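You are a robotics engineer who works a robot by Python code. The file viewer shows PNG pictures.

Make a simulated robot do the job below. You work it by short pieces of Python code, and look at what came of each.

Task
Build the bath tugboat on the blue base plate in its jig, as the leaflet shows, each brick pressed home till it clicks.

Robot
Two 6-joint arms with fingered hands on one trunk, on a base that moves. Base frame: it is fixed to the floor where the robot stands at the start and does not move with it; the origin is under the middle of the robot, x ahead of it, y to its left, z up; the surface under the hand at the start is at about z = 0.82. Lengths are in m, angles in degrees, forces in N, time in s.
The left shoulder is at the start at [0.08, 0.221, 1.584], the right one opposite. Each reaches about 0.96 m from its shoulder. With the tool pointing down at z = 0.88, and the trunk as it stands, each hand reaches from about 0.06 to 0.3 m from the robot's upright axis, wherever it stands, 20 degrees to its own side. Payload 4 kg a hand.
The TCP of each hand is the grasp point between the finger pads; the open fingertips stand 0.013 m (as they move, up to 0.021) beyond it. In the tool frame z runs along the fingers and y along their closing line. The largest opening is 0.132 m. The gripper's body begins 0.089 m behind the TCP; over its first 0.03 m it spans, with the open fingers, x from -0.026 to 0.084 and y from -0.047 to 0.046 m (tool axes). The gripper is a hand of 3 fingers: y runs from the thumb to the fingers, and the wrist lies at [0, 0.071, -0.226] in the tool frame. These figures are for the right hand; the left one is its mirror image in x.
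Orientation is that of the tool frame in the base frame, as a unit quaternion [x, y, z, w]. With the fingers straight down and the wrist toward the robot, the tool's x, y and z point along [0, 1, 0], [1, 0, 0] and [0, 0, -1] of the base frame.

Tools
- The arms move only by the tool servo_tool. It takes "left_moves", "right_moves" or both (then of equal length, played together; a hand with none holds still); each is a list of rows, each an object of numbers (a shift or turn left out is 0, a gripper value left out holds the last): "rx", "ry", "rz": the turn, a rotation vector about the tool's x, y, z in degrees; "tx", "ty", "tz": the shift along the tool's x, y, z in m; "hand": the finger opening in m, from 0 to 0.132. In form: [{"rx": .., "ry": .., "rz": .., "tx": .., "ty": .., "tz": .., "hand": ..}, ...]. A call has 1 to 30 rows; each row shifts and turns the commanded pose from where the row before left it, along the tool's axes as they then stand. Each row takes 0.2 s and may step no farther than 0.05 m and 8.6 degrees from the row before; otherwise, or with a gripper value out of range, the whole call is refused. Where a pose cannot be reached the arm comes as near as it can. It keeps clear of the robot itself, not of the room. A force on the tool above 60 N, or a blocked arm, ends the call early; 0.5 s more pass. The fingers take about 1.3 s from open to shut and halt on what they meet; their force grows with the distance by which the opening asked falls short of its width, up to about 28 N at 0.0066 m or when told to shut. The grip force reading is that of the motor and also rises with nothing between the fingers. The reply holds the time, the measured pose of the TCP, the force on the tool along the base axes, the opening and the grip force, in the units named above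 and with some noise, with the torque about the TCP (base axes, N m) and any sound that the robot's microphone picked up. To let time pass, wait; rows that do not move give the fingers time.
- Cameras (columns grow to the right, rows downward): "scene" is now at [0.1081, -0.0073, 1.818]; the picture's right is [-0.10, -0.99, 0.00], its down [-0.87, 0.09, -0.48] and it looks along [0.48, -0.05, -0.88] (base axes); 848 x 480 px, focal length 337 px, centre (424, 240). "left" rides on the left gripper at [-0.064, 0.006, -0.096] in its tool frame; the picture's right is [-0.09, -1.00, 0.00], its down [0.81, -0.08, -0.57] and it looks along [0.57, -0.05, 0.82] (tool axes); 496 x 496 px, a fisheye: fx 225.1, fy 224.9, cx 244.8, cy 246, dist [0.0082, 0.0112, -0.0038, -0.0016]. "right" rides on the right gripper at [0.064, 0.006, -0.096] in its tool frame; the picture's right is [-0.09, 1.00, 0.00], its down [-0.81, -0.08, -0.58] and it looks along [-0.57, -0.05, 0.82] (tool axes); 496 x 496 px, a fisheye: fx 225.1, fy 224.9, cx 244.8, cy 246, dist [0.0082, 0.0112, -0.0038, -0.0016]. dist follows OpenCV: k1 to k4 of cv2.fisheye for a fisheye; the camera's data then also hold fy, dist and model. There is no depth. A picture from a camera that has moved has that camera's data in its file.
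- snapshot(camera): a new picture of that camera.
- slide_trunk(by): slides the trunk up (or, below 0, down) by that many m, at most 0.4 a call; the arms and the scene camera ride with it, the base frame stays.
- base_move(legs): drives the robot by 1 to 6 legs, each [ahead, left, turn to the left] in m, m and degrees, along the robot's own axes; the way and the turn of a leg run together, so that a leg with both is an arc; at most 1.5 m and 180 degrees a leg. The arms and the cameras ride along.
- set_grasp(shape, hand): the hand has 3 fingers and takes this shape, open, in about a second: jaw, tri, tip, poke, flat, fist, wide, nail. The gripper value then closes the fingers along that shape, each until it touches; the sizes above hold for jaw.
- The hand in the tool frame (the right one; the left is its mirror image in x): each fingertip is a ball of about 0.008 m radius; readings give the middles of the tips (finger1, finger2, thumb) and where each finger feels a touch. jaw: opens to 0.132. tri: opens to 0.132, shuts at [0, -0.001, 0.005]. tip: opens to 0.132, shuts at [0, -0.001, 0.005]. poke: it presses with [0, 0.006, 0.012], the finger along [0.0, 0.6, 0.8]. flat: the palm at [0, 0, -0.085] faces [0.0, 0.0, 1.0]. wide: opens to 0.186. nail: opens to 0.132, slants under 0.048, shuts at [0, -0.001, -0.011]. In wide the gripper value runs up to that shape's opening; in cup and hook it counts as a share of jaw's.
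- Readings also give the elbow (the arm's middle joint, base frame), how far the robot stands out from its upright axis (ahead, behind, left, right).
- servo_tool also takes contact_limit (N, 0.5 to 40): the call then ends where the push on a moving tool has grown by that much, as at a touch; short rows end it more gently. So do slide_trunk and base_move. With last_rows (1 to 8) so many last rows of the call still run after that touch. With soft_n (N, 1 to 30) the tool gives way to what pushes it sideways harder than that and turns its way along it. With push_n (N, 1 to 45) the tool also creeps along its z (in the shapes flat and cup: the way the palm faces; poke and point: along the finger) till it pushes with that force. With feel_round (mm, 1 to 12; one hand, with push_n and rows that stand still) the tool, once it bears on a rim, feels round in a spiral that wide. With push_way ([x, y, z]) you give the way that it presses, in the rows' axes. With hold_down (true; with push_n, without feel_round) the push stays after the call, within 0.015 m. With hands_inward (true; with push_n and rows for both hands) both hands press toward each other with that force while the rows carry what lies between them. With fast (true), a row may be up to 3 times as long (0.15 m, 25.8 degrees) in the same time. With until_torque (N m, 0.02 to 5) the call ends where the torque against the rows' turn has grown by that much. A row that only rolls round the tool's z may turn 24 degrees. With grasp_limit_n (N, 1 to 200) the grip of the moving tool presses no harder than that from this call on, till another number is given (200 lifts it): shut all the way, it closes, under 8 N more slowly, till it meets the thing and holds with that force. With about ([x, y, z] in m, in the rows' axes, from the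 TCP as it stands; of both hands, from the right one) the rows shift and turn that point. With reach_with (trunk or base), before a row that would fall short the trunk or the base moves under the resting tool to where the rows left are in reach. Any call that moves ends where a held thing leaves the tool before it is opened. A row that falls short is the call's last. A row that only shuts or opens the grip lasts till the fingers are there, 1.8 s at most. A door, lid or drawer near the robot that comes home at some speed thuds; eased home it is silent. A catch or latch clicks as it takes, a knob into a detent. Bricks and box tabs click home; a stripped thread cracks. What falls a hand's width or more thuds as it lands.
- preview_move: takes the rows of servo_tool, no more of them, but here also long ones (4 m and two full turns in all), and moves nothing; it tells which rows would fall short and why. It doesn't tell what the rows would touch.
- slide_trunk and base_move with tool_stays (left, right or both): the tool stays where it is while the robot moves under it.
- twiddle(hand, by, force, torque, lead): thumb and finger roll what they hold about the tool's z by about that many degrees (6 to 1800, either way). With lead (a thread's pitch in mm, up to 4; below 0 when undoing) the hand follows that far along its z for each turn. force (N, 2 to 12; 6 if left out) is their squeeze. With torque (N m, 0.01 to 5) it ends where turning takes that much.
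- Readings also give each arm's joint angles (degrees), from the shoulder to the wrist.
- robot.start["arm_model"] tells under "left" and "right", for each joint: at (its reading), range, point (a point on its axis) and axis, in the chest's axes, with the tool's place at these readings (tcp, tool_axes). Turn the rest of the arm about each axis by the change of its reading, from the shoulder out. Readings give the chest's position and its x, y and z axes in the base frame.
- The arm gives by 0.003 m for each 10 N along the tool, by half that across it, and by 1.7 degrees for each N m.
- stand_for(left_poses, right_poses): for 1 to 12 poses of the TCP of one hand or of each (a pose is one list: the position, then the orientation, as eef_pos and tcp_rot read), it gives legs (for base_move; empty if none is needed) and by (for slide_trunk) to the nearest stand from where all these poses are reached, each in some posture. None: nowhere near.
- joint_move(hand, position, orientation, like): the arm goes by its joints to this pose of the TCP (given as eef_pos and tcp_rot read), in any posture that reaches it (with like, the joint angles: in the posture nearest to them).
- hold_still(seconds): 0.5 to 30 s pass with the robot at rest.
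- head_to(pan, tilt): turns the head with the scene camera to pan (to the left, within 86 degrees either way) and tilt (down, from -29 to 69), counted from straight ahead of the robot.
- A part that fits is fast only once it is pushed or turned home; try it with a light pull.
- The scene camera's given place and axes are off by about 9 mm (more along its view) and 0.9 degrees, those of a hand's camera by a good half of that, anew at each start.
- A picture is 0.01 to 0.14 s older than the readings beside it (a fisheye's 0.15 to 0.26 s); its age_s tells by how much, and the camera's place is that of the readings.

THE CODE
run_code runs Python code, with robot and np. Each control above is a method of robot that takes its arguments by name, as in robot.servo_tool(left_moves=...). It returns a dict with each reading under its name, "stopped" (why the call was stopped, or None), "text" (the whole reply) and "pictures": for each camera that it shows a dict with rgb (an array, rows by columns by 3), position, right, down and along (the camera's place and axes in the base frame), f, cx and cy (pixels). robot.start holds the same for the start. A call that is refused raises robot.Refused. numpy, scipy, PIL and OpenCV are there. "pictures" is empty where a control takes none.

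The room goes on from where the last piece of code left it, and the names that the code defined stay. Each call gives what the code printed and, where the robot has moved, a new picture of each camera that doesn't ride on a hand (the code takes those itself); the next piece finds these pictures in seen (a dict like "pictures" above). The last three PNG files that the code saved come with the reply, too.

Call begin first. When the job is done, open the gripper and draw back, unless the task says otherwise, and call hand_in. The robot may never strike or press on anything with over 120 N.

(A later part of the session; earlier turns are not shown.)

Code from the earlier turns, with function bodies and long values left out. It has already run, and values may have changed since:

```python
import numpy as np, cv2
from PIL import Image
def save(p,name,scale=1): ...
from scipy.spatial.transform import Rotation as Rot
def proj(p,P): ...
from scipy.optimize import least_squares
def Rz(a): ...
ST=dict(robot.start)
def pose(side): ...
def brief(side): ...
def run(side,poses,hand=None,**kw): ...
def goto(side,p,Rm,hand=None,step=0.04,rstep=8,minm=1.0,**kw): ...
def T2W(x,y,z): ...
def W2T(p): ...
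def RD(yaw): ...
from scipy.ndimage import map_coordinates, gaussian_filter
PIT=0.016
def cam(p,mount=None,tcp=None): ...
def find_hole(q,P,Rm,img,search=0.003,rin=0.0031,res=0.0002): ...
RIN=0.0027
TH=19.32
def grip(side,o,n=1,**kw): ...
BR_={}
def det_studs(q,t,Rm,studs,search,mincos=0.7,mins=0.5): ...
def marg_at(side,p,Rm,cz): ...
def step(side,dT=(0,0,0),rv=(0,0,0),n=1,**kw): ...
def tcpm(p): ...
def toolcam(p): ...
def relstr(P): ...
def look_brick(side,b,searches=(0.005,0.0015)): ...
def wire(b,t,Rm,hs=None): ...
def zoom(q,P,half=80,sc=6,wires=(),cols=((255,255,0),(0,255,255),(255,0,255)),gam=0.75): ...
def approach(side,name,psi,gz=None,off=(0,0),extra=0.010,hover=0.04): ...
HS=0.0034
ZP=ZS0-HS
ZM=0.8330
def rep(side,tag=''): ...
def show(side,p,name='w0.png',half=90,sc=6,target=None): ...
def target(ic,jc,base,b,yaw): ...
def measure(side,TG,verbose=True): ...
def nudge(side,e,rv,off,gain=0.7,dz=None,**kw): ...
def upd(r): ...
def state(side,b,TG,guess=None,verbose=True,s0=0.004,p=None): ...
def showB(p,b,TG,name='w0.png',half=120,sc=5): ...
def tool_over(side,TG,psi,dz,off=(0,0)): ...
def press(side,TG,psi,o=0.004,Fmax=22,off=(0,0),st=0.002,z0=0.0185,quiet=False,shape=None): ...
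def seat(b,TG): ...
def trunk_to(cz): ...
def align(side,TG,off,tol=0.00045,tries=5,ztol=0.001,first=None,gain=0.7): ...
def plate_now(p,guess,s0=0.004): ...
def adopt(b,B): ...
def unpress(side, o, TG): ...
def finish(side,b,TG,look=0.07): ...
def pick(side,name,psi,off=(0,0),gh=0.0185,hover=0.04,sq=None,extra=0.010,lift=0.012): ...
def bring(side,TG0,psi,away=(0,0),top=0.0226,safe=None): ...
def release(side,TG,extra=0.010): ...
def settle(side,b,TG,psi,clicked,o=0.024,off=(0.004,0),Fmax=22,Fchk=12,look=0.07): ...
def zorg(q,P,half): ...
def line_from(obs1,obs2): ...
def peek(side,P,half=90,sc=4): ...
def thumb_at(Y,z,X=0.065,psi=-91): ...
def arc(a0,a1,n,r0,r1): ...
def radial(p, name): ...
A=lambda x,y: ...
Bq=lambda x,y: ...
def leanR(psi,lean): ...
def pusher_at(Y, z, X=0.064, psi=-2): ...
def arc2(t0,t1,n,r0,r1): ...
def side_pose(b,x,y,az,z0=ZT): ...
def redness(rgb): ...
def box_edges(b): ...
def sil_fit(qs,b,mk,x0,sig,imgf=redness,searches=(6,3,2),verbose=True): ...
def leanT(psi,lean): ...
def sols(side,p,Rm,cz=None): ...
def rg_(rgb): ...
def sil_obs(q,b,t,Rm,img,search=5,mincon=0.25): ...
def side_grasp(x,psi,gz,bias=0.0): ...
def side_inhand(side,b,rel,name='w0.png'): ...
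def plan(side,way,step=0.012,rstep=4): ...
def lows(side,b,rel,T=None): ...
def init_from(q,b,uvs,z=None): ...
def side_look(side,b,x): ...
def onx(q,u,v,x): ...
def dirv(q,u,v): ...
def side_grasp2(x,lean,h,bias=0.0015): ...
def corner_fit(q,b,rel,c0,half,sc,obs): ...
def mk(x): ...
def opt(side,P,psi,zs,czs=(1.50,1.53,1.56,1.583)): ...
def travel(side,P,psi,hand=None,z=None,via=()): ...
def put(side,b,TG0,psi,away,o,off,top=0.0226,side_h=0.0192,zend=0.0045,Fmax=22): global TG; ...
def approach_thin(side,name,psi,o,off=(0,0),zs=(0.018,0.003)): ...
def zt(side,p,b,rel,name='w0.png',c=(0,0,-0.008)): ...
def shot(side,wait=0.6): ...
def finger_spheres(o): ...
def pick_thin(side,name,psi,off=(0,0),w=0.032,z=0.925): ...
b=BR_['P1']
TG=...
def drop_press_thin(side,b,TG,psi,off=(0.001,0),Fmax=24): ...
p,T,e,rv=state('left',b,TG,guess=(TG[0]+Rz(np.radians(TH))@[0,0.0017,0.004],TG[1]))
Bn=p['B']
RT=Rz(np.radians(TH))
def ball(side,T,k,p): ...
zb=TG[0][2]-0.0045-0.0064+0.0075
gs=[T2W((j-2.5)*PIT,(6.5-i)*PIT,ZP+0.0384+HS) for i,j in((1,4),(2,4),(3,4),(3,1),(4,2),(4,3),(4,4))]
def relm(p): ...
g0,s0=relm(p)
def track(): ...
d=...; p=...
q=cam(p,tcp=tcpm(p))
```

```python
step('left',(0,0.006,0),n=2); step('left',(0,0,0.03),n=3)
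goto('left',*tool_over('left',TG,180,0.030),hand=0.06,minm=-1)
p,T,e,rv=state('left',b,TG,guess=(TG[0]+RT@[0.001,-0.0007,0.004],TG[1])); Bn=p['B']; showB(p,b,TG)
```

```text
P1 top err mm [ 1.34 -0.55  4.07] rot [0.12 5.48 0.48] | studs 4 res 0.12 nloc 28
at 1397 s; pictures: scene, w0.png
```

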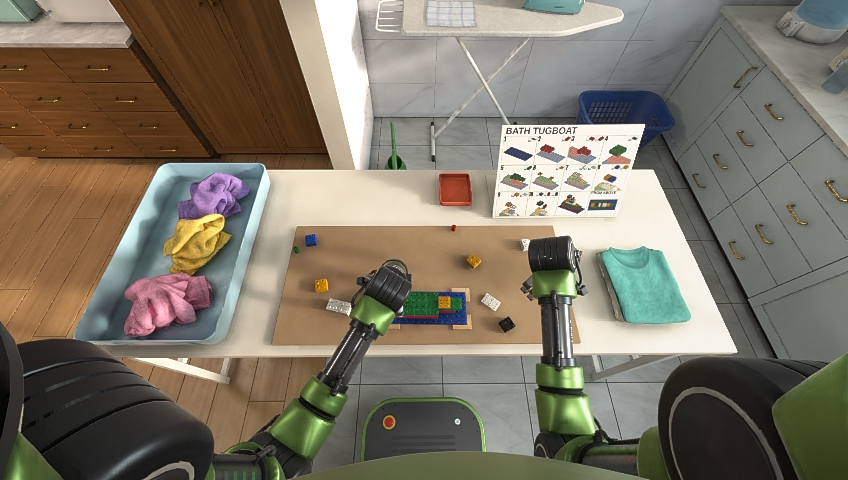

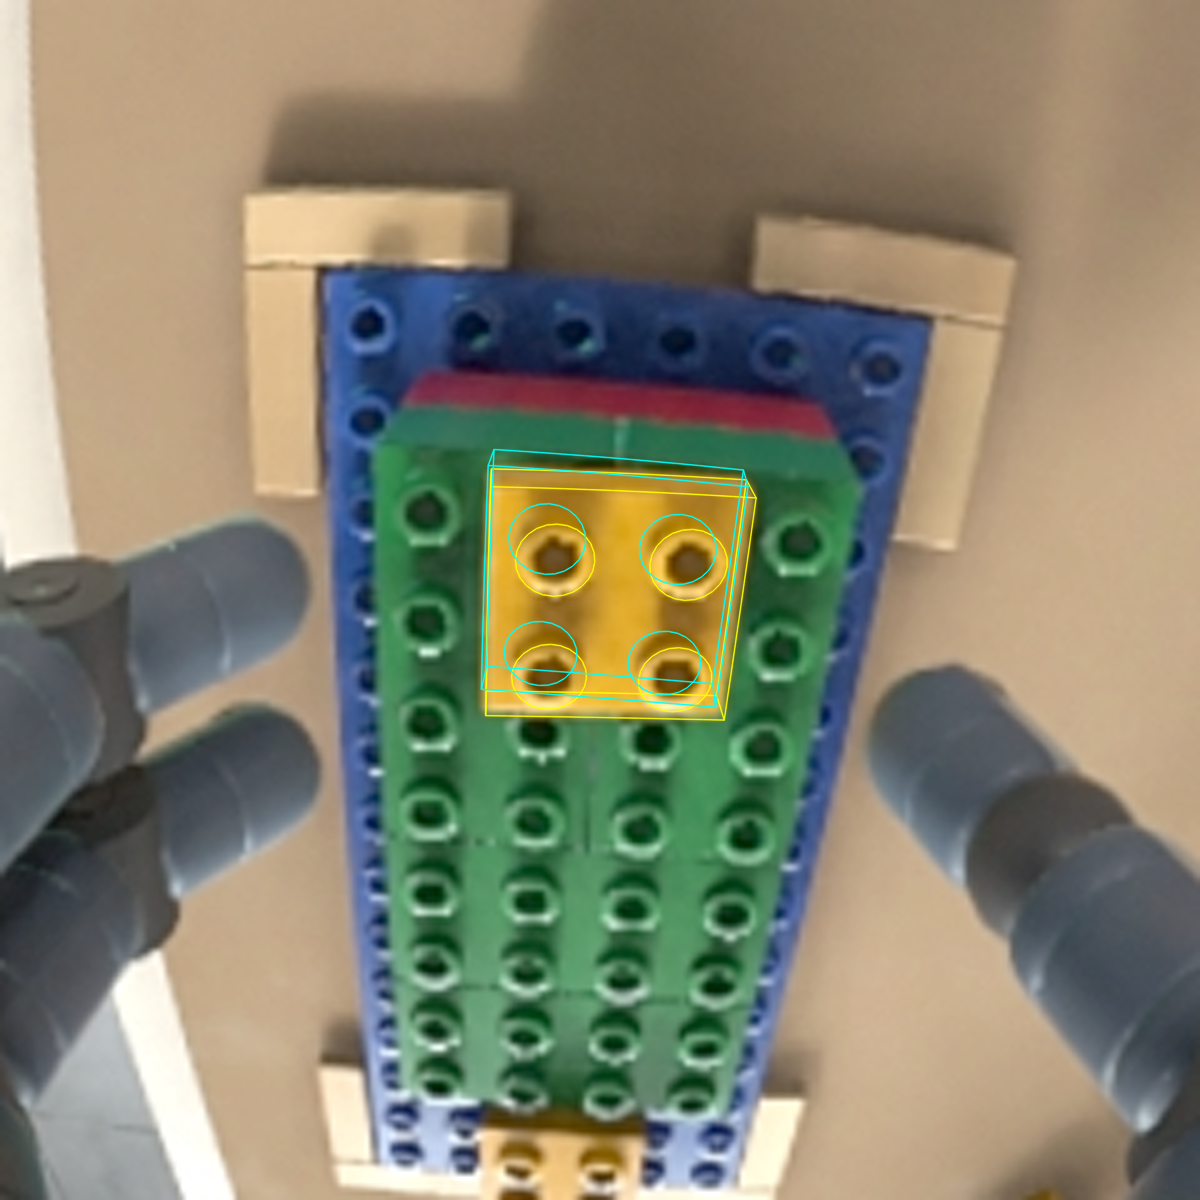

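```python
ck=press('left',TG,180,o=0.004,off=(0.0005,0),Fmax=20,z0=0.021,st=0.0015)
unpress('left',0.004,TG); e,rv=finish('left',b,TG)
if ck: seat(b,TG)
```

```text
z over studs 18.5 F [-0.16 -0.05 -0.11] tips z [5.2 4.7 3.5]
  z over studs 18.0 F [-0.93  0.26  3.31] tips z [5.2 4.7 3.5]
  z over studs 17.6 F [-1.4   0.16  5.74] tips z [5.2 4.7 3.5]
  z over studs 15.4 F [-2.41 -0.81  7.26] tips z [5.5 5.7 3.5]
  z over studs 15.3 F [-3.07 -1.6   8.54] tips z [5.4 4.7 3.5]
  z over studs 15.0 F [-3.55 -1.08 10.24] tips z [5.4 4.7 3.5]
  z over studs 14.8 F [-4.49 -0.92 15.08] tips z [4.8 4.6 3.5]
  SOUND ['heard: click']
  z over studs 13.8 F [-3.1  -0.94 16.47] tips z [4.8 4.6 3.5]
  P1 top err mm [0.13 0.   0.22] rot [-0.3  -0.03  0.02] | studs 4 res 0.04 nloc 27
  plate offset mm [2.2 0.6 0.9]
at 1414 s; pictures: scene, w0.png
```

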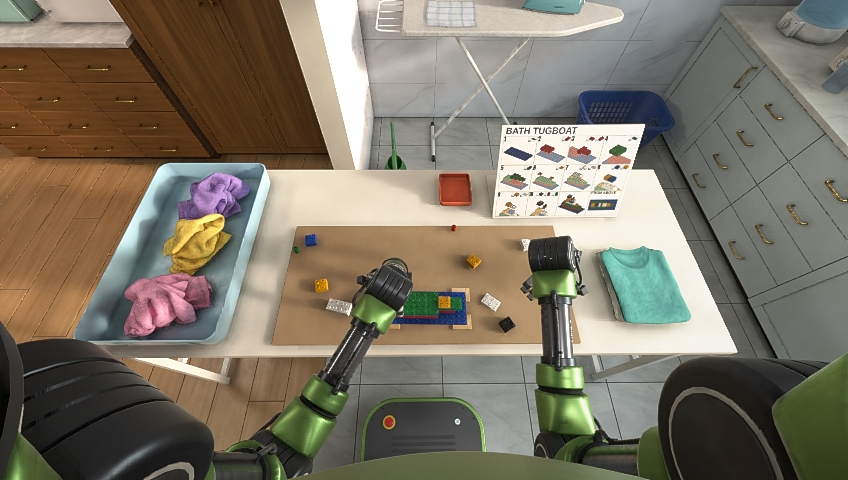

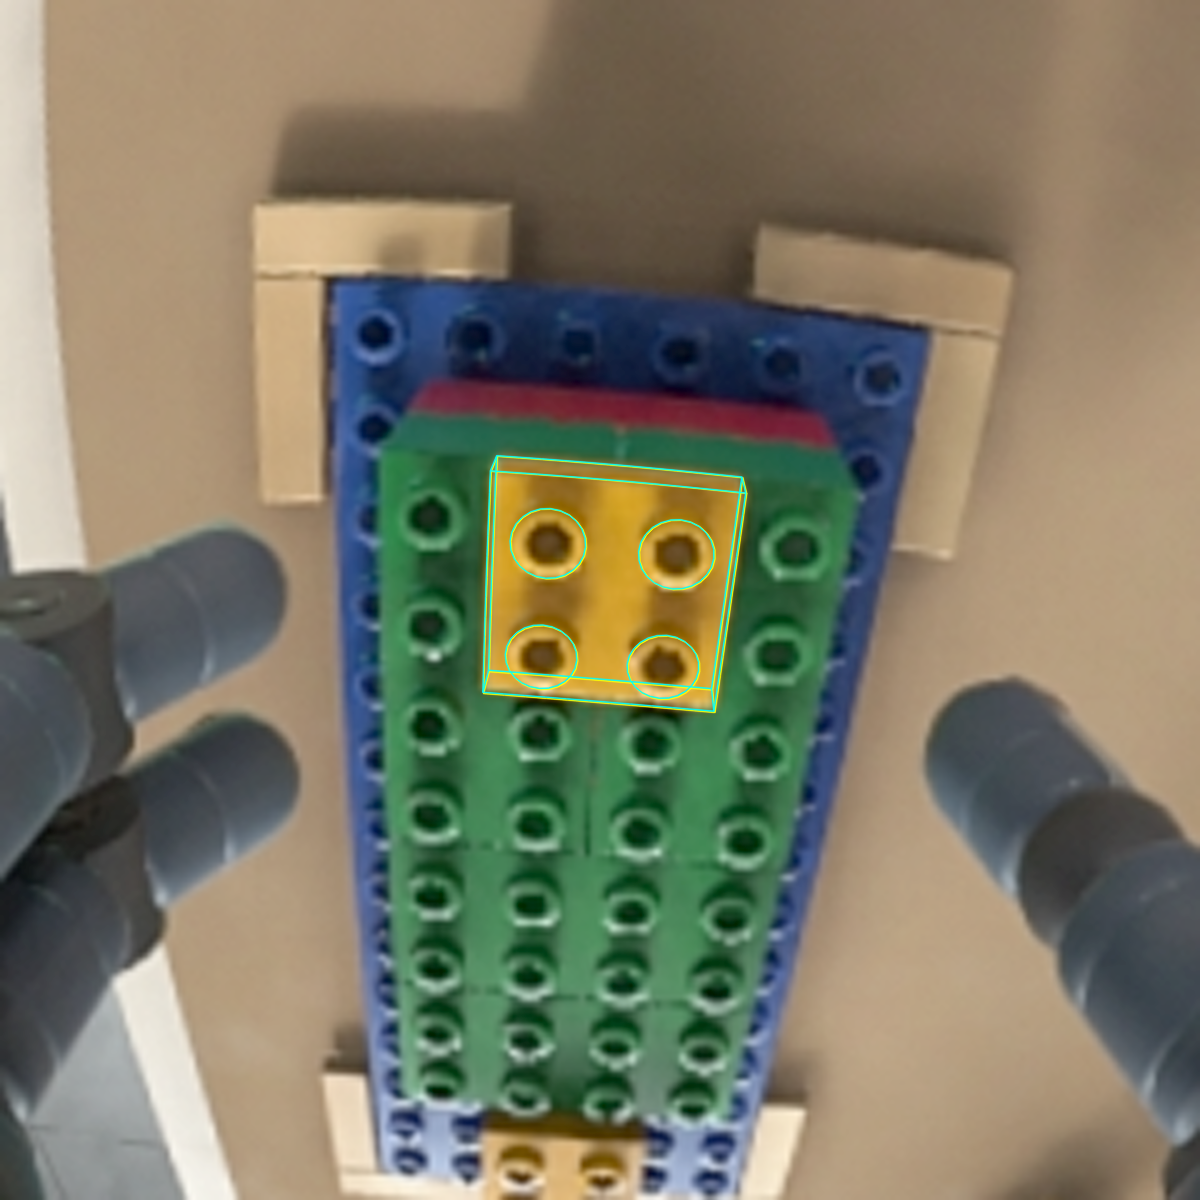

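```python
b=BR_['W1']; print(opt('right',(b['x'],b['y']),167,(0.848,0.93)))
travel('left',(-0.03,0.47),-110,z=0.99)
travel('right',(b['x'],b['y']),167,0.042,z=0.935)
p=pick('right','W1',167,off=(0,0),gh=0.0168); show('right',p,'w2.png',sc=4,half=120)
```

```text
34   25  -99  -99  br+
rows 14 min margin 20 max dq 6 q4 min 107 end [  31.   -5.    0.  113.  -24.  -75. -142.]
rows 16 min margin 27 max dq 8 q4 min 60 end [ -60.   28.    0.   60.  -39.  -78. -101.]
clearance (np.float64(0.04404859637361811), 'Y1')
  studs 8 res 0.13 in tool mm [ 1.27 -0.27 35.66] yaw 0.61 tilt(x,y) [-0.08  0.27]
  studs 8 res 0.13 in tool mm [-1.71  0.67 12.92] yaw -0.32 tilt(x,y) [-0.01 -0.13]
  studs 8 res 0.08 in tool mm [ 1.22  0.69 -6.56] yaw -0.20 tilt(x,y) [-0.04 -0.16]
  studs 8 res 0.10 in tool mm [-0.76  0.2  -6.74] yaw 0.29 tilt(x,y) [0.21 0.45]
  studs 8 res 0.08 in tool mm [ 0.19 -0.02 -5.47] yaw 0.23 tilt(x,y) [0.2  0.05]
grasp error mm [ 0.17 -0.02  0.33] zseen 0.8563
held z 0.8635 F [ 0.02 -0.04 -0.07] open 0.0281 grip 16.5 tips [[11.6, 21.9, 5.0], [-12.1, 20.8, 4.6], [0.6, -22.1, 2.8]] touch [[0.0109, 0.0149, 0.0052], [-0.0111, 0.0154, 0.0055], [0.0003, -0.0164, 0.0038]]
  studs 8 res 0.08 in tool mm [ 0.33  0.27 -6.79] yaw -0.46 tilt(x,y) [0.42 1.99]
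at 1433 s; pictures: scene, w2.png
```

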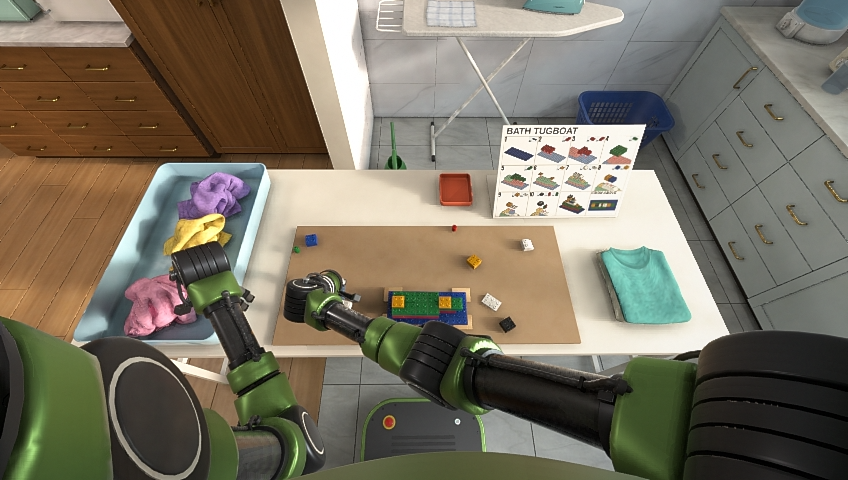

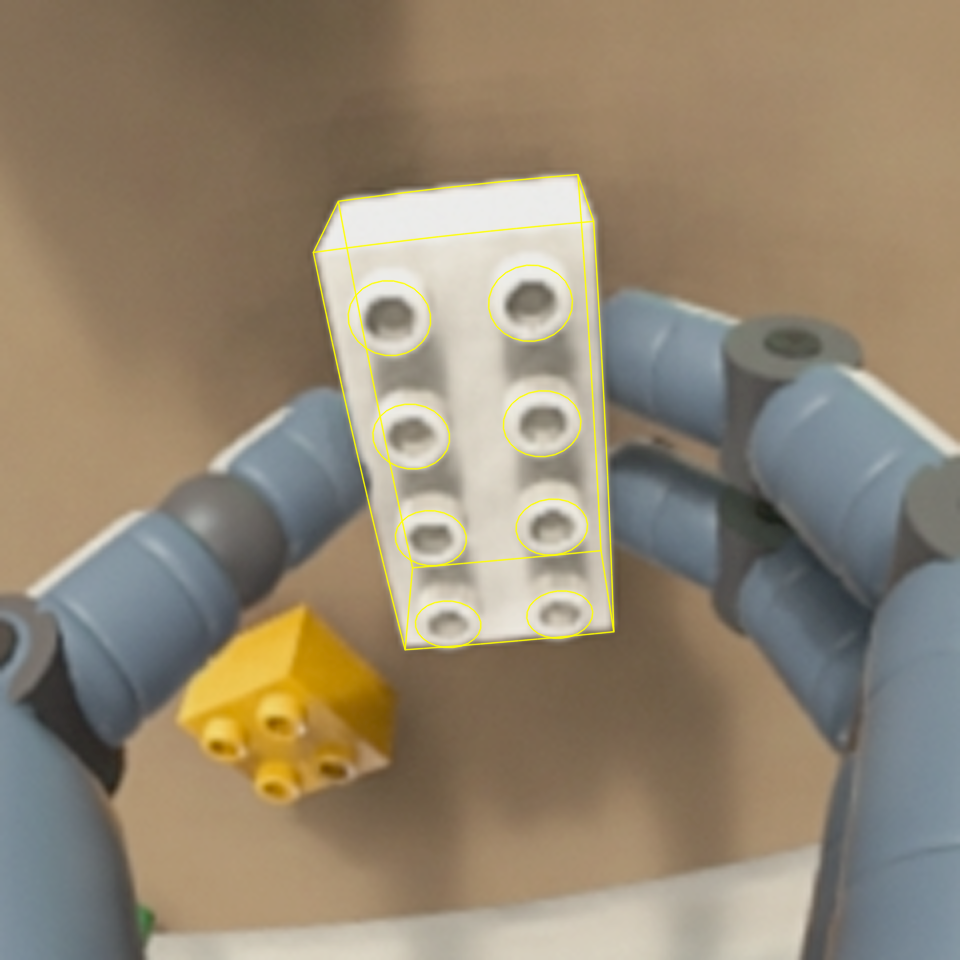

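```python
def lower_low(side,TG,away,zend=0.0046):
    aw=np.array(away,float)
    m=align(side,TG,(*(aw*0.0015),0.013),tol=0.0007,ztol=0.0015)
    m=align(side,TG,(*(aw*0.0013),0.0085),tol=0.0006,first=m,tries=3)
    nudge(side,m[2],m[3],(*(aw*0.0012),0.0053)); m=measure(side,TG)
    for k in range(5):
        p,T,e,rv=m
        if np.abs(e[:2]-aw*0.0002).max()<0.00045 and e[2]<zend+0.0009 or ST[side+'_mean force'][2]>1.5: break
        nudge(side,e,rv,(*(aw*0.0002),zend)); m=measure(side,TG)
    return m
def drop_press(side,b,TG,m,psi,o,off,Fmax):
    show(side,m[0],'w1.png',target=TG,half=120,sc=4)
    if not(np.abs(m[2][:2]).max()<0.0009 and m[2][2]<0.0062): print('NOT RELEASED'); return False
    ck,p,e,rv=release(side,TG); print('click on release',ck)
    if np.abs(e[:2]).max()<0.0012 and np.abs(rv).max()<4: return settle(side,b,TG,psi,ck,o=o,off=off,Fmax=Fmax)
    showB(p,b,TG); print('NOT PRESSED'); return False
TG=bring('right',target(4.5,2.5,0.0384,b,90),180,(0,-1),top=0.011)
m=lower_low('right',TG,(0,-1)); drop_press('right',b,TG,m,180,0.004,(0.001,0),34)
```

```text
bottom err mm [ 0.83 -2.42 22.53] rot [-0.66  1.39  0.23] | n 32 rel [ 0.3 -1.1 -6.8] F [0.0, -0.15, -0.01] grip 16.2
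  bottom err mm [-0.2  -3.13 13.84] rot [0.02 1.35 0.2 ] | n 33 rel [ 0.3 -1.  -6.8] F [0.22, 0.14, -0.1] grip 16.0
  bottom err mm [ 0.18 -1.17 13.49] rot [-0.07  0.43  0.19] | n 33 rel [ 0.3 -1.  -6.8] F [-0.13, 0.08, 0.08] grip 16.4
  bottom err mm [-0.08 -0.42  8.62] rot [-0.02  0.44  0.21] | n 33 rel [ 0.3 -1.  -6.8] F [0.04, -0.1, 0.04] grip 16.1
  bottom err mm [-0.11 -1.7   8.01] rot [-0.02  0.44  0.22] | n 33 rel [ 0.3 -1.  -6.8] F [-0.12, -0.19, -0.25] grip 16.4
  bottom err mm [-0.25 -1.02  5.41] rot [-0.07  0.38  0.21] | n 33 rel [ 0.3 -1.  -6.8] F [0.26, 0.42, 0.09] grip 16.3
  bottom err mm [-0.31 -0.52  4.34] rot [-0.12  0.37  0.18] | n 33 rel [ 0.4 -1.  -6.8] F [-0.13, 0.29, -0.16] grip 16.0
  W1 top err mm [-0.06 -0.24  4.22] rot [-0.03 -0.32 -0.04] | studs 8 res 0.09 nloc 35
click on release False
  SOUND ['heard: click']
  press: click True F [-3.65, -4.32, 20.67] tips [[11.4, 8.8, 5.0], [-11.7, 9.2, 5.0], [-0.1, -12.2, 3.8]]
  W1 top err mm [ 0.07 -0.13  0.42] rot [ 0.21 -0.7  -0.09] | studs 8 res 0.06 nloc 40
  plate offset mm [ 1.6 -0.5  0.9]
  ==> W1 clicked
at 1464 s; pictures: scene, w1.png, w0.png
```

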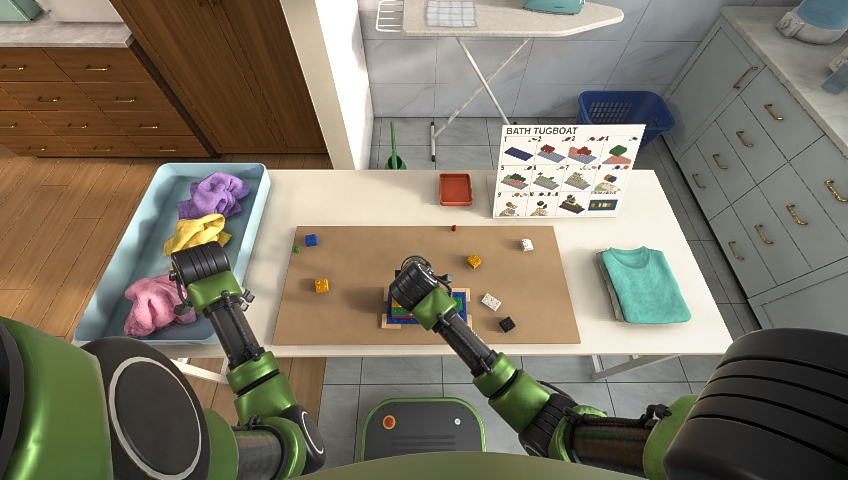

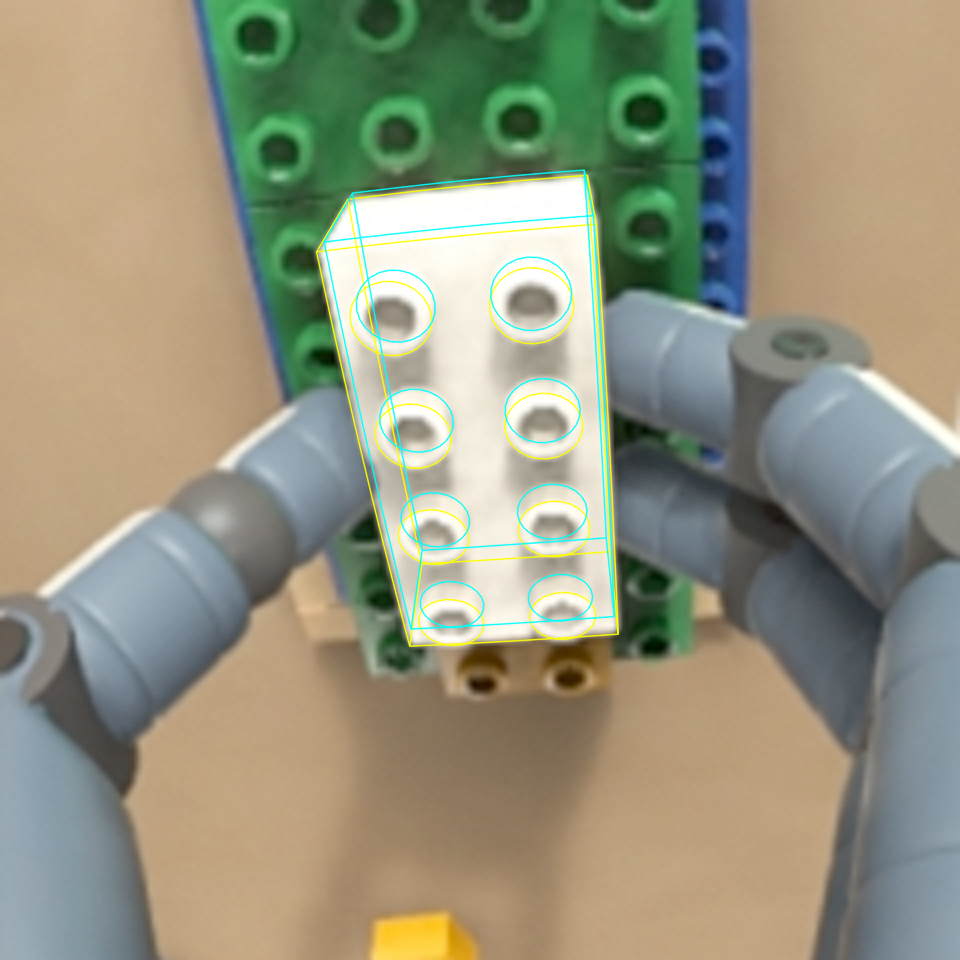

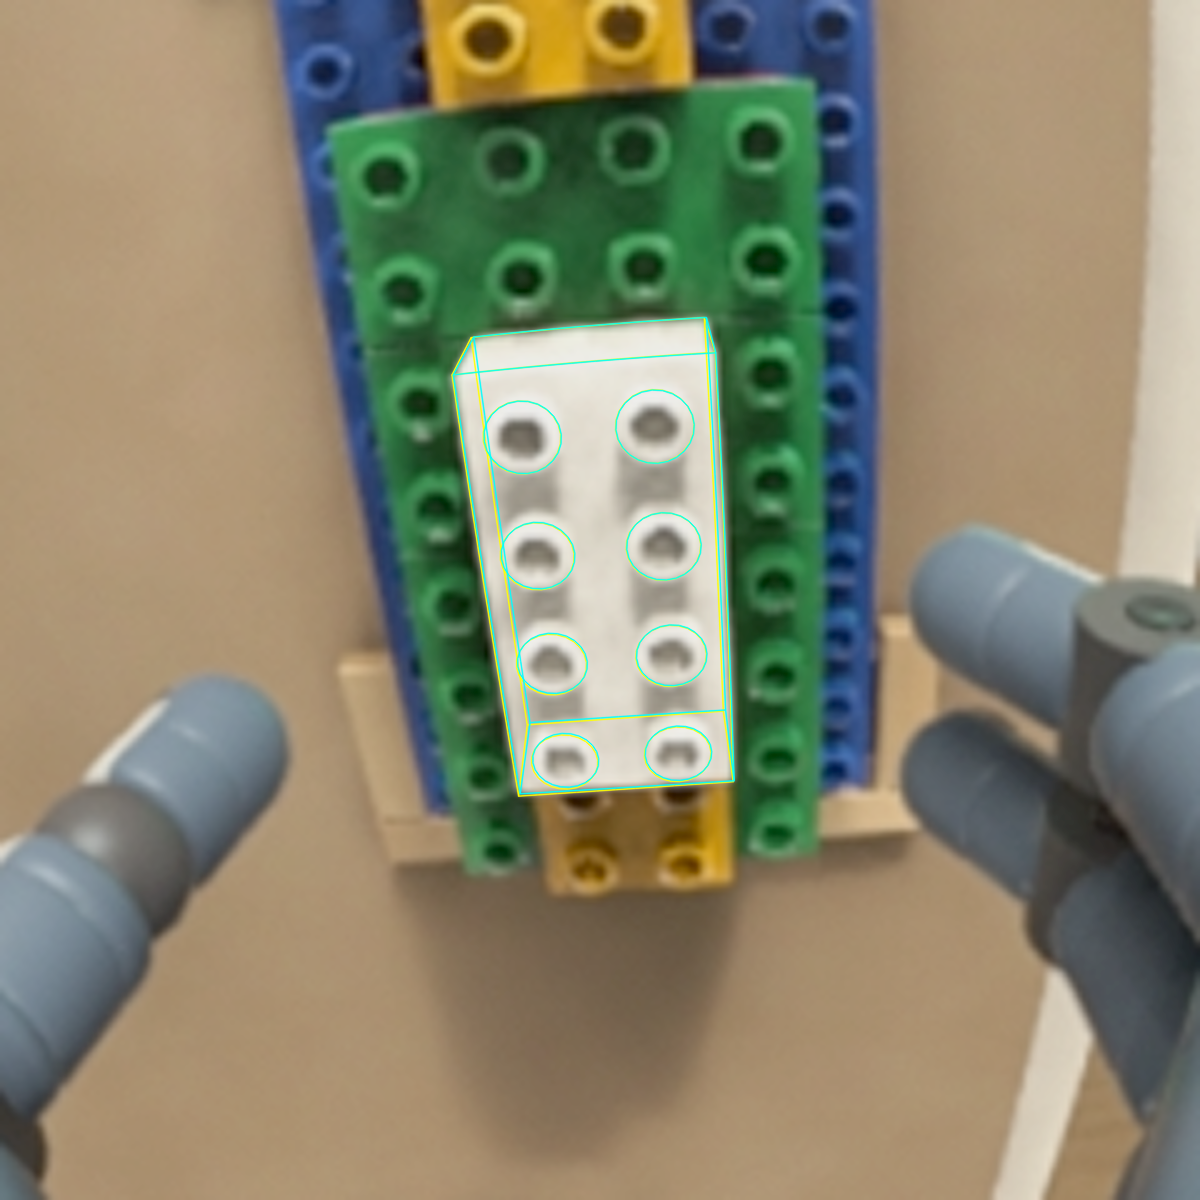

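```python
for cz in (1.555,1.583):
  for P in ((0.08,-0.28),(0.10,-0.28),(0.12,-0.28),(0.10,-0.24),(0.05,-0.33),(0.0,-0.33)):
    print(cz,P,[[round(min(marg_at('right',T2W(*P,z),RD(ps),cz)[0] for ps in range(-120,121,10)))] for z in (0.865,0.875,0.885,0.90)])
print(ST['chest position'],ST['trunk travel left (down, up)'])
```

```text
1.555 (0.08, -0.28) [[1], [-1], [-3], [-6]]
1.555 (0.1, -0.28) [[4], [1], [-1], [-4]]
1.555 (0.12, -0.28) [[8], [5], [2], [-2]]
1.555 (0.1, -0.24) [[3], [1], [-2], [-5]]
1.555 (0.05, -0.33) [[-1], [-3], [-5], [-8]]
1.555 (0.0, -0.33) [[-4], [-6], [-8], [-11]]
1.583 (0.08, -0.28) [[8], [5], [3], [-1]]
1.583 (0.1, -0.28) [[12], [9], [6], [2]]
1.583 (0.12, -0.28) [[-99], [15], [10], [5]]
1.583 (0.1, -0.24) [[11], [8], [5], [1]]
1.583 (0.05, -0.33) [[5], [3], [1], [-2]]
1.583 (0.0, -0.33) [[1], [-1], [-3], [-6]]
[0.3017, -0.2271, 1.5254] [-0.778, 0.062]
at 1464 s; pictures: none, as the robot has not moved
```

```python
travel('right',(0.06,-0.22),140,0.042,z=0.945)
trunk_to(1.577); print(ST['chest position'])
SP=(0.097,-0.285)
def spin(side,P,z,psis,step=0.03,rstep=7.5):
    way=[(T2W(P[0],P[1],z),RD(ps)) for ps in psis]; Pp,m,dq=plan(side,way,step,rstep)
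    if m<0 or dq>25: raise RuntimeError('bad spin')
    run(side,Pp)
goto('right',T2W(*SP,0.95),RD(120)); spin('right',SP,0.88,(110,30,-50,-130))
b=BR_['S']; goto('right',T2W(0.15,-0.30,0.895),RD(-160)); goto('right',T2W(b['x'],b['y'],0.885),RD(-170))
p,T,rel=look_brick('right',b); print(b); zt('right',p,b,rel,c=rel[0]); save(p,'w1.png',2)
```

```text
rows 9 min margin 37 max dq 5 q4 min 101 end [  -6.   -6.    0.  106.  -30.  -73. -130.]
[0.3, -0.2258, 1.5752]
rows 36 min margin 5 max dq 7 q4 min 44 end [ 18.   6.   0.  73.  40. -67. 100.]
  studs 2 res 0.00 in tool mm [-1.18  1.08 28.34] yaw 0.20 tilt(x,y) [-0.12  0.33]
{'n': 'S', 'nx': 2, 'ny': 2, 'kind': 's', 'h': 0.0192, 'studs': array([[-0.008, -0.008,  0.   ],
       [-0.008,  0.008,  0.   ]]), 'x': np.float64(0.20759239448391817), 'y': np.float64(-0.31487908093906264), 'z': 0.8555999999999999, 'yaw': np.float64(-79.93731193816288), 'on': 'mat', 'zseen': np.float64(0.8556010354174778)}
at 1481 s; pictures: scene, w0.png, w1.png
```

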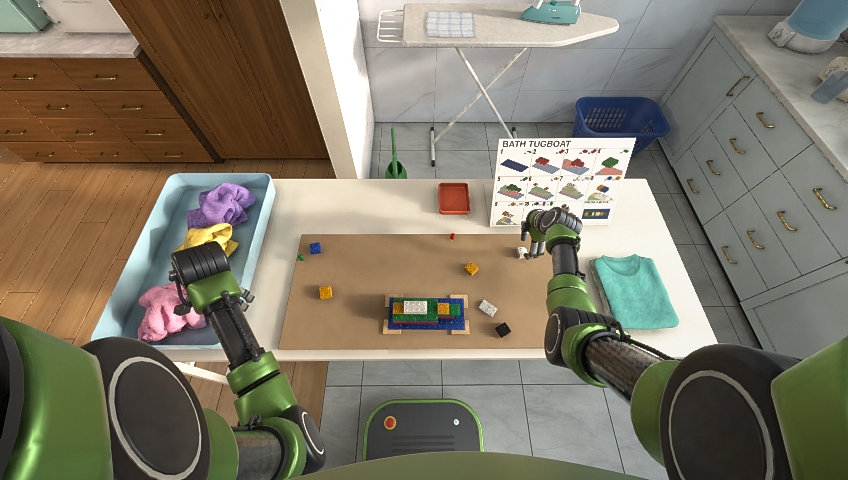

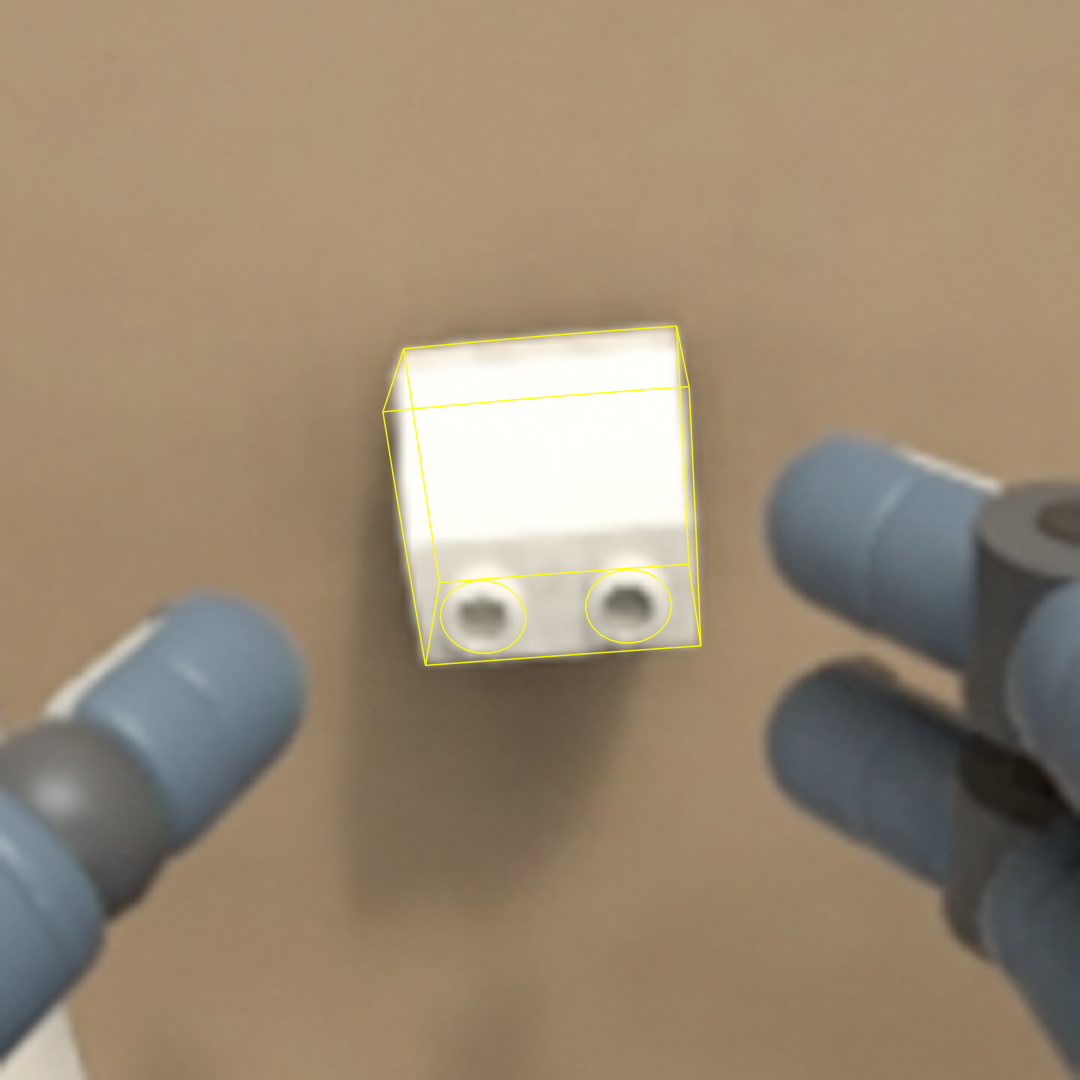

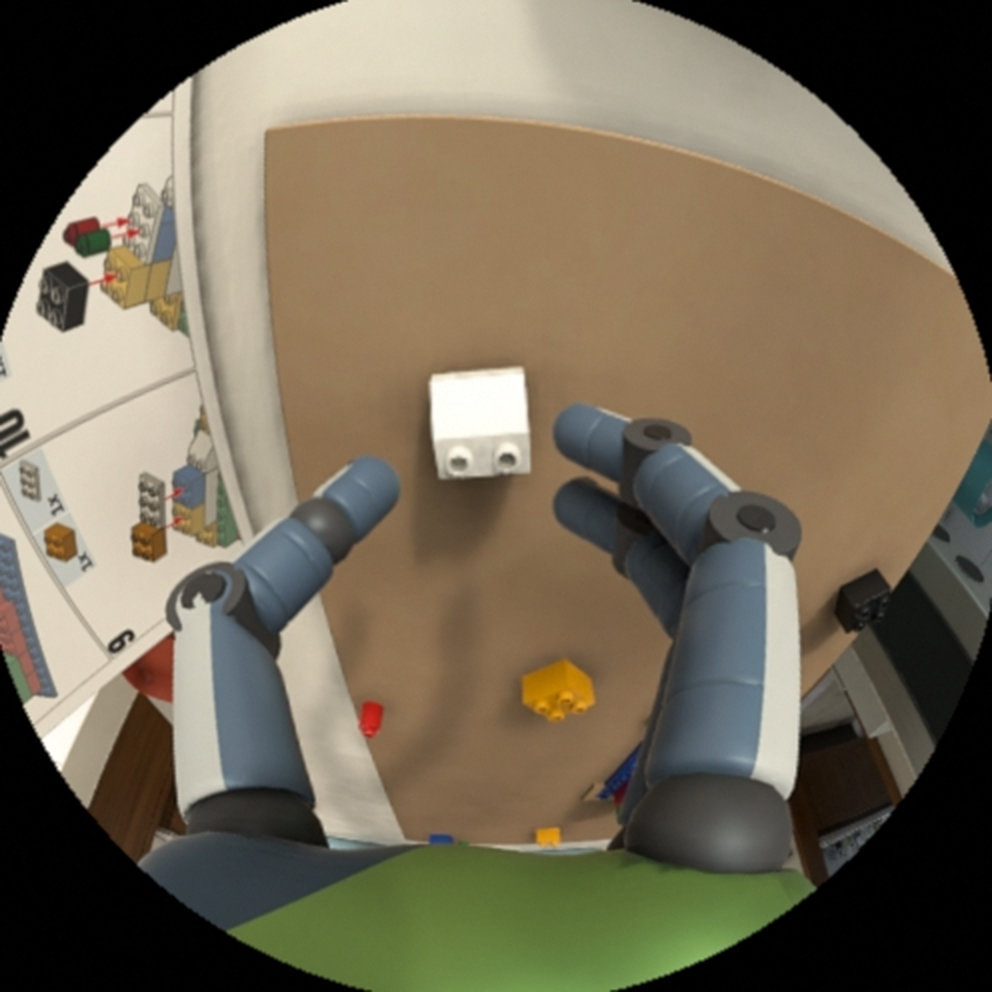

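```python
_wire0=wire
def wire(b,t,Rm,hs=None):
    if b['kind']!='s': return _wire0(b,t,Rm,hs)
    hs=0.0043; h=0.0159; pr=[(-h,-hs-.0192),(h,-hs-.0192),(h,-hs-.0128),(0,-hs),(-h,-hs),(-h,-hs-.0192)]; L=[]; s=np.linspace(0,1,8)[:,None]; a=np.linspace(0,2*np.pi,25)
    for y in(-h,h):
        for i in range(5): L.append(np.array([pr[i][0],y,pr[i][1]])*(1-s)+np.array([pr[i+1][0],y,pr[i+1][1]])*s)
    for i in range(5): L.append(np.array([pr[i][0],-h,pr[i][1]])*(1-s)+np.array([pr[i][0],h,pr[i][1]])*s)
    for st in b['studs']: L.append(st+np.c_[0.0047*np.cos(a),0.0047*np.sin(a),a*0])
    return [t+l@Rm.T for l in L]
p,rel=approach('right','S',-170,gz=ZM+0.0154,off=(0.0003,0),hover=0.03); zt('right',p,b,rel,'w1.png',c=rel[0]); print(ST['right_mean force'])
```

```text
clearance (np.float64(0.13942117219449235), 'Y2')
  studs 2 res 0.13 in tool mm [-0.61 -1.79 23.73] yaw -0.93 tilt(x,y) [-0.05 -0.15]
  studs 2 res 0.03 in tool mm [ 0.76  0.49 10.65] yaw 1.01 tilt(x,y) [ 0.45 -0.01]
  studs 2 res 0.04 in tool mm [-0.96  0.1  -5.26] yaw -0.57 tilt(x,y) [-0.06  0.14]
  studs 2 res 0.16 in tool mm [-1.43 -0.02 -7.09] yaw 0.00 tilt(x,y) [ 0.06 -0.44]
  studs 2 res 0.20 in tool mm [ 0.59 -0.46 -6.83] yaw -0.06 tilt(x,y) [0.01 0.21]
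grasp error mm [ 0.89 -0.48  0.37] zseen 0.8559
[-0.05, 0.22, -0.34]
at 1488 s; pictures: scene, w1.png
```

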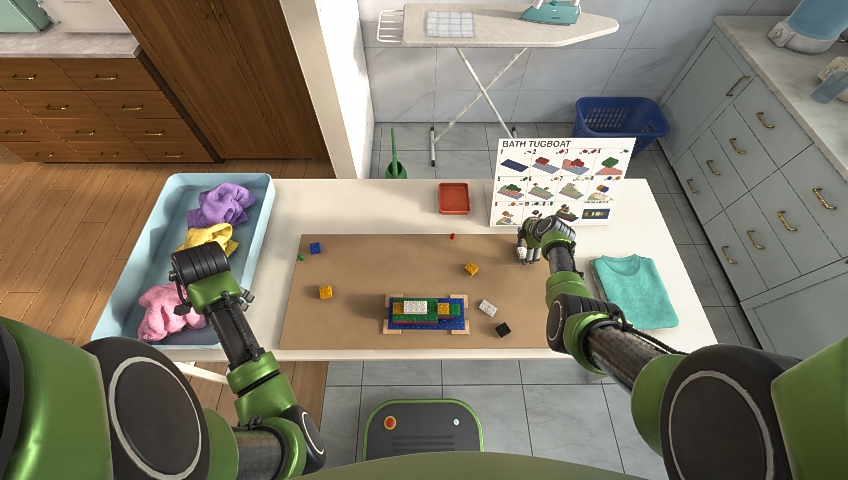

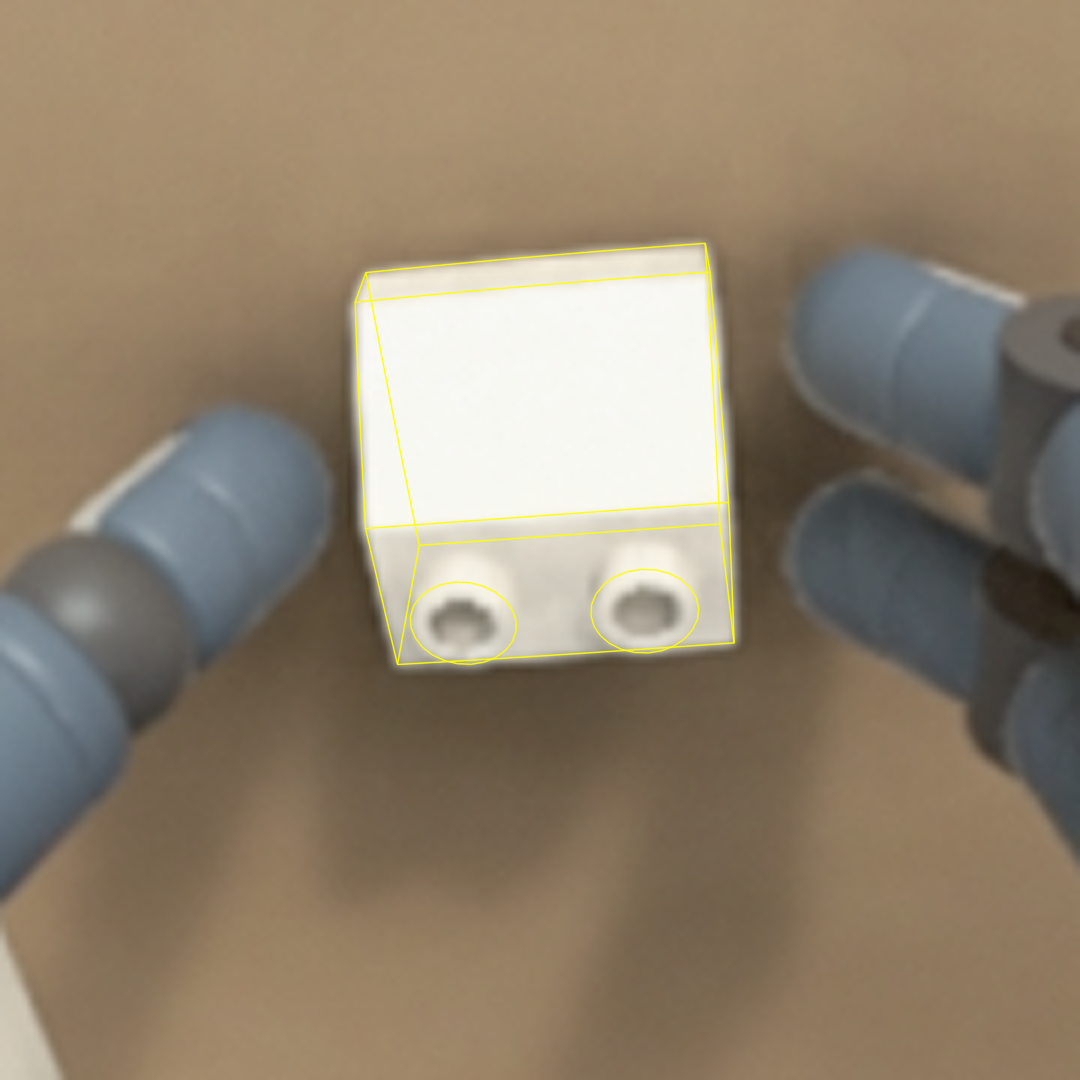

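```python
def slope_fit(p,b,t,Rm,sig_t=(0.003,0.003,0.002),sig_r=(4,4,5),verbose=True,searches=(4,2)):
    q=toolcam(p); hs=0.0043; h=0.0159; img=p['rgb'][...,2].astype(np.float32); t0,R0_=t,Rm
    E=[((h,-h,-hs-.0192),(h,h,-hs-.0192),(1,0,-1))]
    for y in(-h,h):
        E+=[((h,y,-hs-.0128),(0,y,-hs),(0,np.sign(y),0)),((0,y,-hs),(-h,y,-hs),(0,np.sign(y),0))]
    E.append(((-h,-0.003,-hs),(-h,0.003,-hs),(-1,0,0)))
    for se in searches:
        O=[]
        for a,c,nn in E:
            a,c,nn=map(np.array,(a,c,nn)); L=np.linalg.norm(c-a); d=(c-a)/L
            for s in np.arange(0.0015,L-0.001,0.0015):
                P=a+d*s; uv=proj(q,t+Rm@P); tg=proj(q,t+Rm@(P+d*0.001))-uv; n=np.array([-tg[1],tg[0]])/np.linalg.norm(tg)
                if n@(proj(q,t+Rm@(P+nn*0.001))-uv)<0: n=-n
                ss=np.arange(-se-2,se+2.01,0.25); pts=uv+ss[:,None]*n
                v=map_coordinates(img,[pts[:,1],pts[:,0]],order=1); g=v[:-8]-v[8:]; k=int(np.argmax(g))
                if g[k]<45 or k in(0,len(g)-1): continue
                kk=slice(max(0,k-4),k+5); w=np.maximum(g[kk]-0.5*g[k],0); s0=(ss[4:-4][kk]*w).sum()/w.sum()-0.45
                O.append((*P,*(uv+n*s0),*n))
        O=np.array(O).reshape(-1,7); D=det_studs(q,t,Rm,b['studs'],se*0.0006,0.55,0.5)
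        def mk(x): return t0+x[:3],Rot.from_rotvec(x[3:]).as_matrix()@R0_
        def f(x):
            tt,RR=mk(x); r=[((proj(q,tt+O[:,:3]@RR.T)-O[:,3:5])*O[:,5:7]).sum(1)/0.6] if len(O) else []
            if len(D): r.append(((proj(q,tt+D[:,:3]@RR.T)-D[:,3:5])/0.2).ravel())
            return np.r_[np.concatenate(r),x[:3]/np.array(sig_t),x[3:]/np.radians(sig_r)]
        s=least_squares(f,np.zeros(6),loss='soft_l1',f_scale=1.5,x_scale=1e-3); t,Rm=mk(s.x)
    res=np.median(np.abs(s.fun[:len(O)]))*0.6
    if verbose: print('  slope edges',len(O),'studs',len(D),'res %.2f'%res,relstr((t,Rm)))
    return t,Rm,len(D),res
slope_fit(p,b,*rel)
upd(robot.servo_tool(right_moves=[dict(tx=0.001)])); p,T,rel=look_brick('right',b); t,Rm,n,res=slope_fit(p,b,*rel)
```

```text
slope edges 65 studs 2 res 0.09 in tool mm [ 0.67 -0.41 -6.73] yaw -0.02 tilt(x,y) [1.41 0.49]
  studs 2 res 0.02 in tool mm [-0.08 -0.46 -7.3 ] yaw 0.07 tilt(x,y) [-0.05  0.22]
  slope edges 65 studs 2 res 0.10 in tool mm [-0.49 -0.54 -6.64] yaw -0.14 tilt(x,y) [1.13 0.17]
at 1490 s; pictures: scene
```

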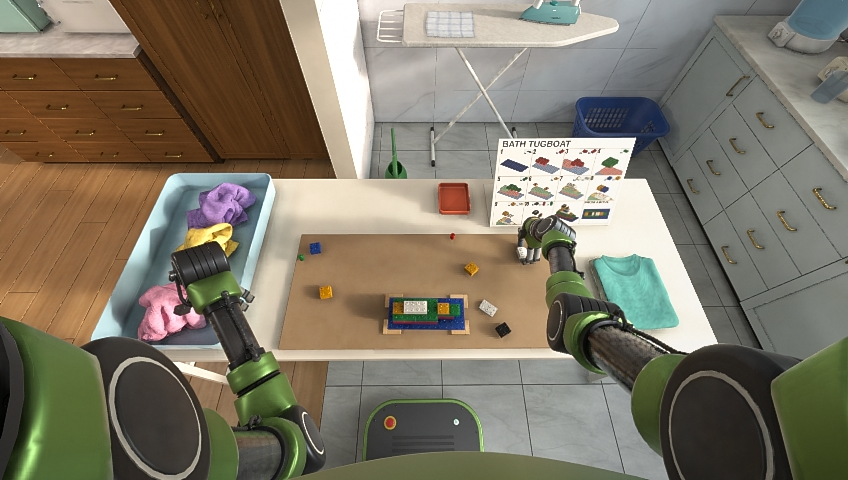

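```python
r=upd(robot.servo_tool(right_moves=[dict(hand=0.032-0.011,tz=-0.0002),dict(tz=-0.0002)]+[dict(tz=-0.004)]*3,grasp_limit_n=13)); print(r['stopped'])
rep('right','held'); p=shot('right'); t,Rm,n,res=slope_fit(p,b,t,Rm,searches=(8,4,2),sig_r=(10,10,6)); zt('right',p,b,(t,Rm),c=t)
```

```text
None
held z 0.8606 F [0.02 0.07 0.17] open 0.0276 grip 12.6 tips [[11.5, 23.0, 4.8], [-12.0, 21.3, 5.4], [0.6, -21.0, 3.8]] touch [[0.0107, 0.0167, 0.006], [-0.011, 0.0169, 0.0054], [0.0001, -0.0145, 0.0037]]
  slope edges 63 studs 2 res 0.14 in tool mm [-1.1   1.79 -6.66] yaw 1.41 tilt(x,y) [-0.03  2.59]
at 1493 s; pictures: scene, w0.png
```

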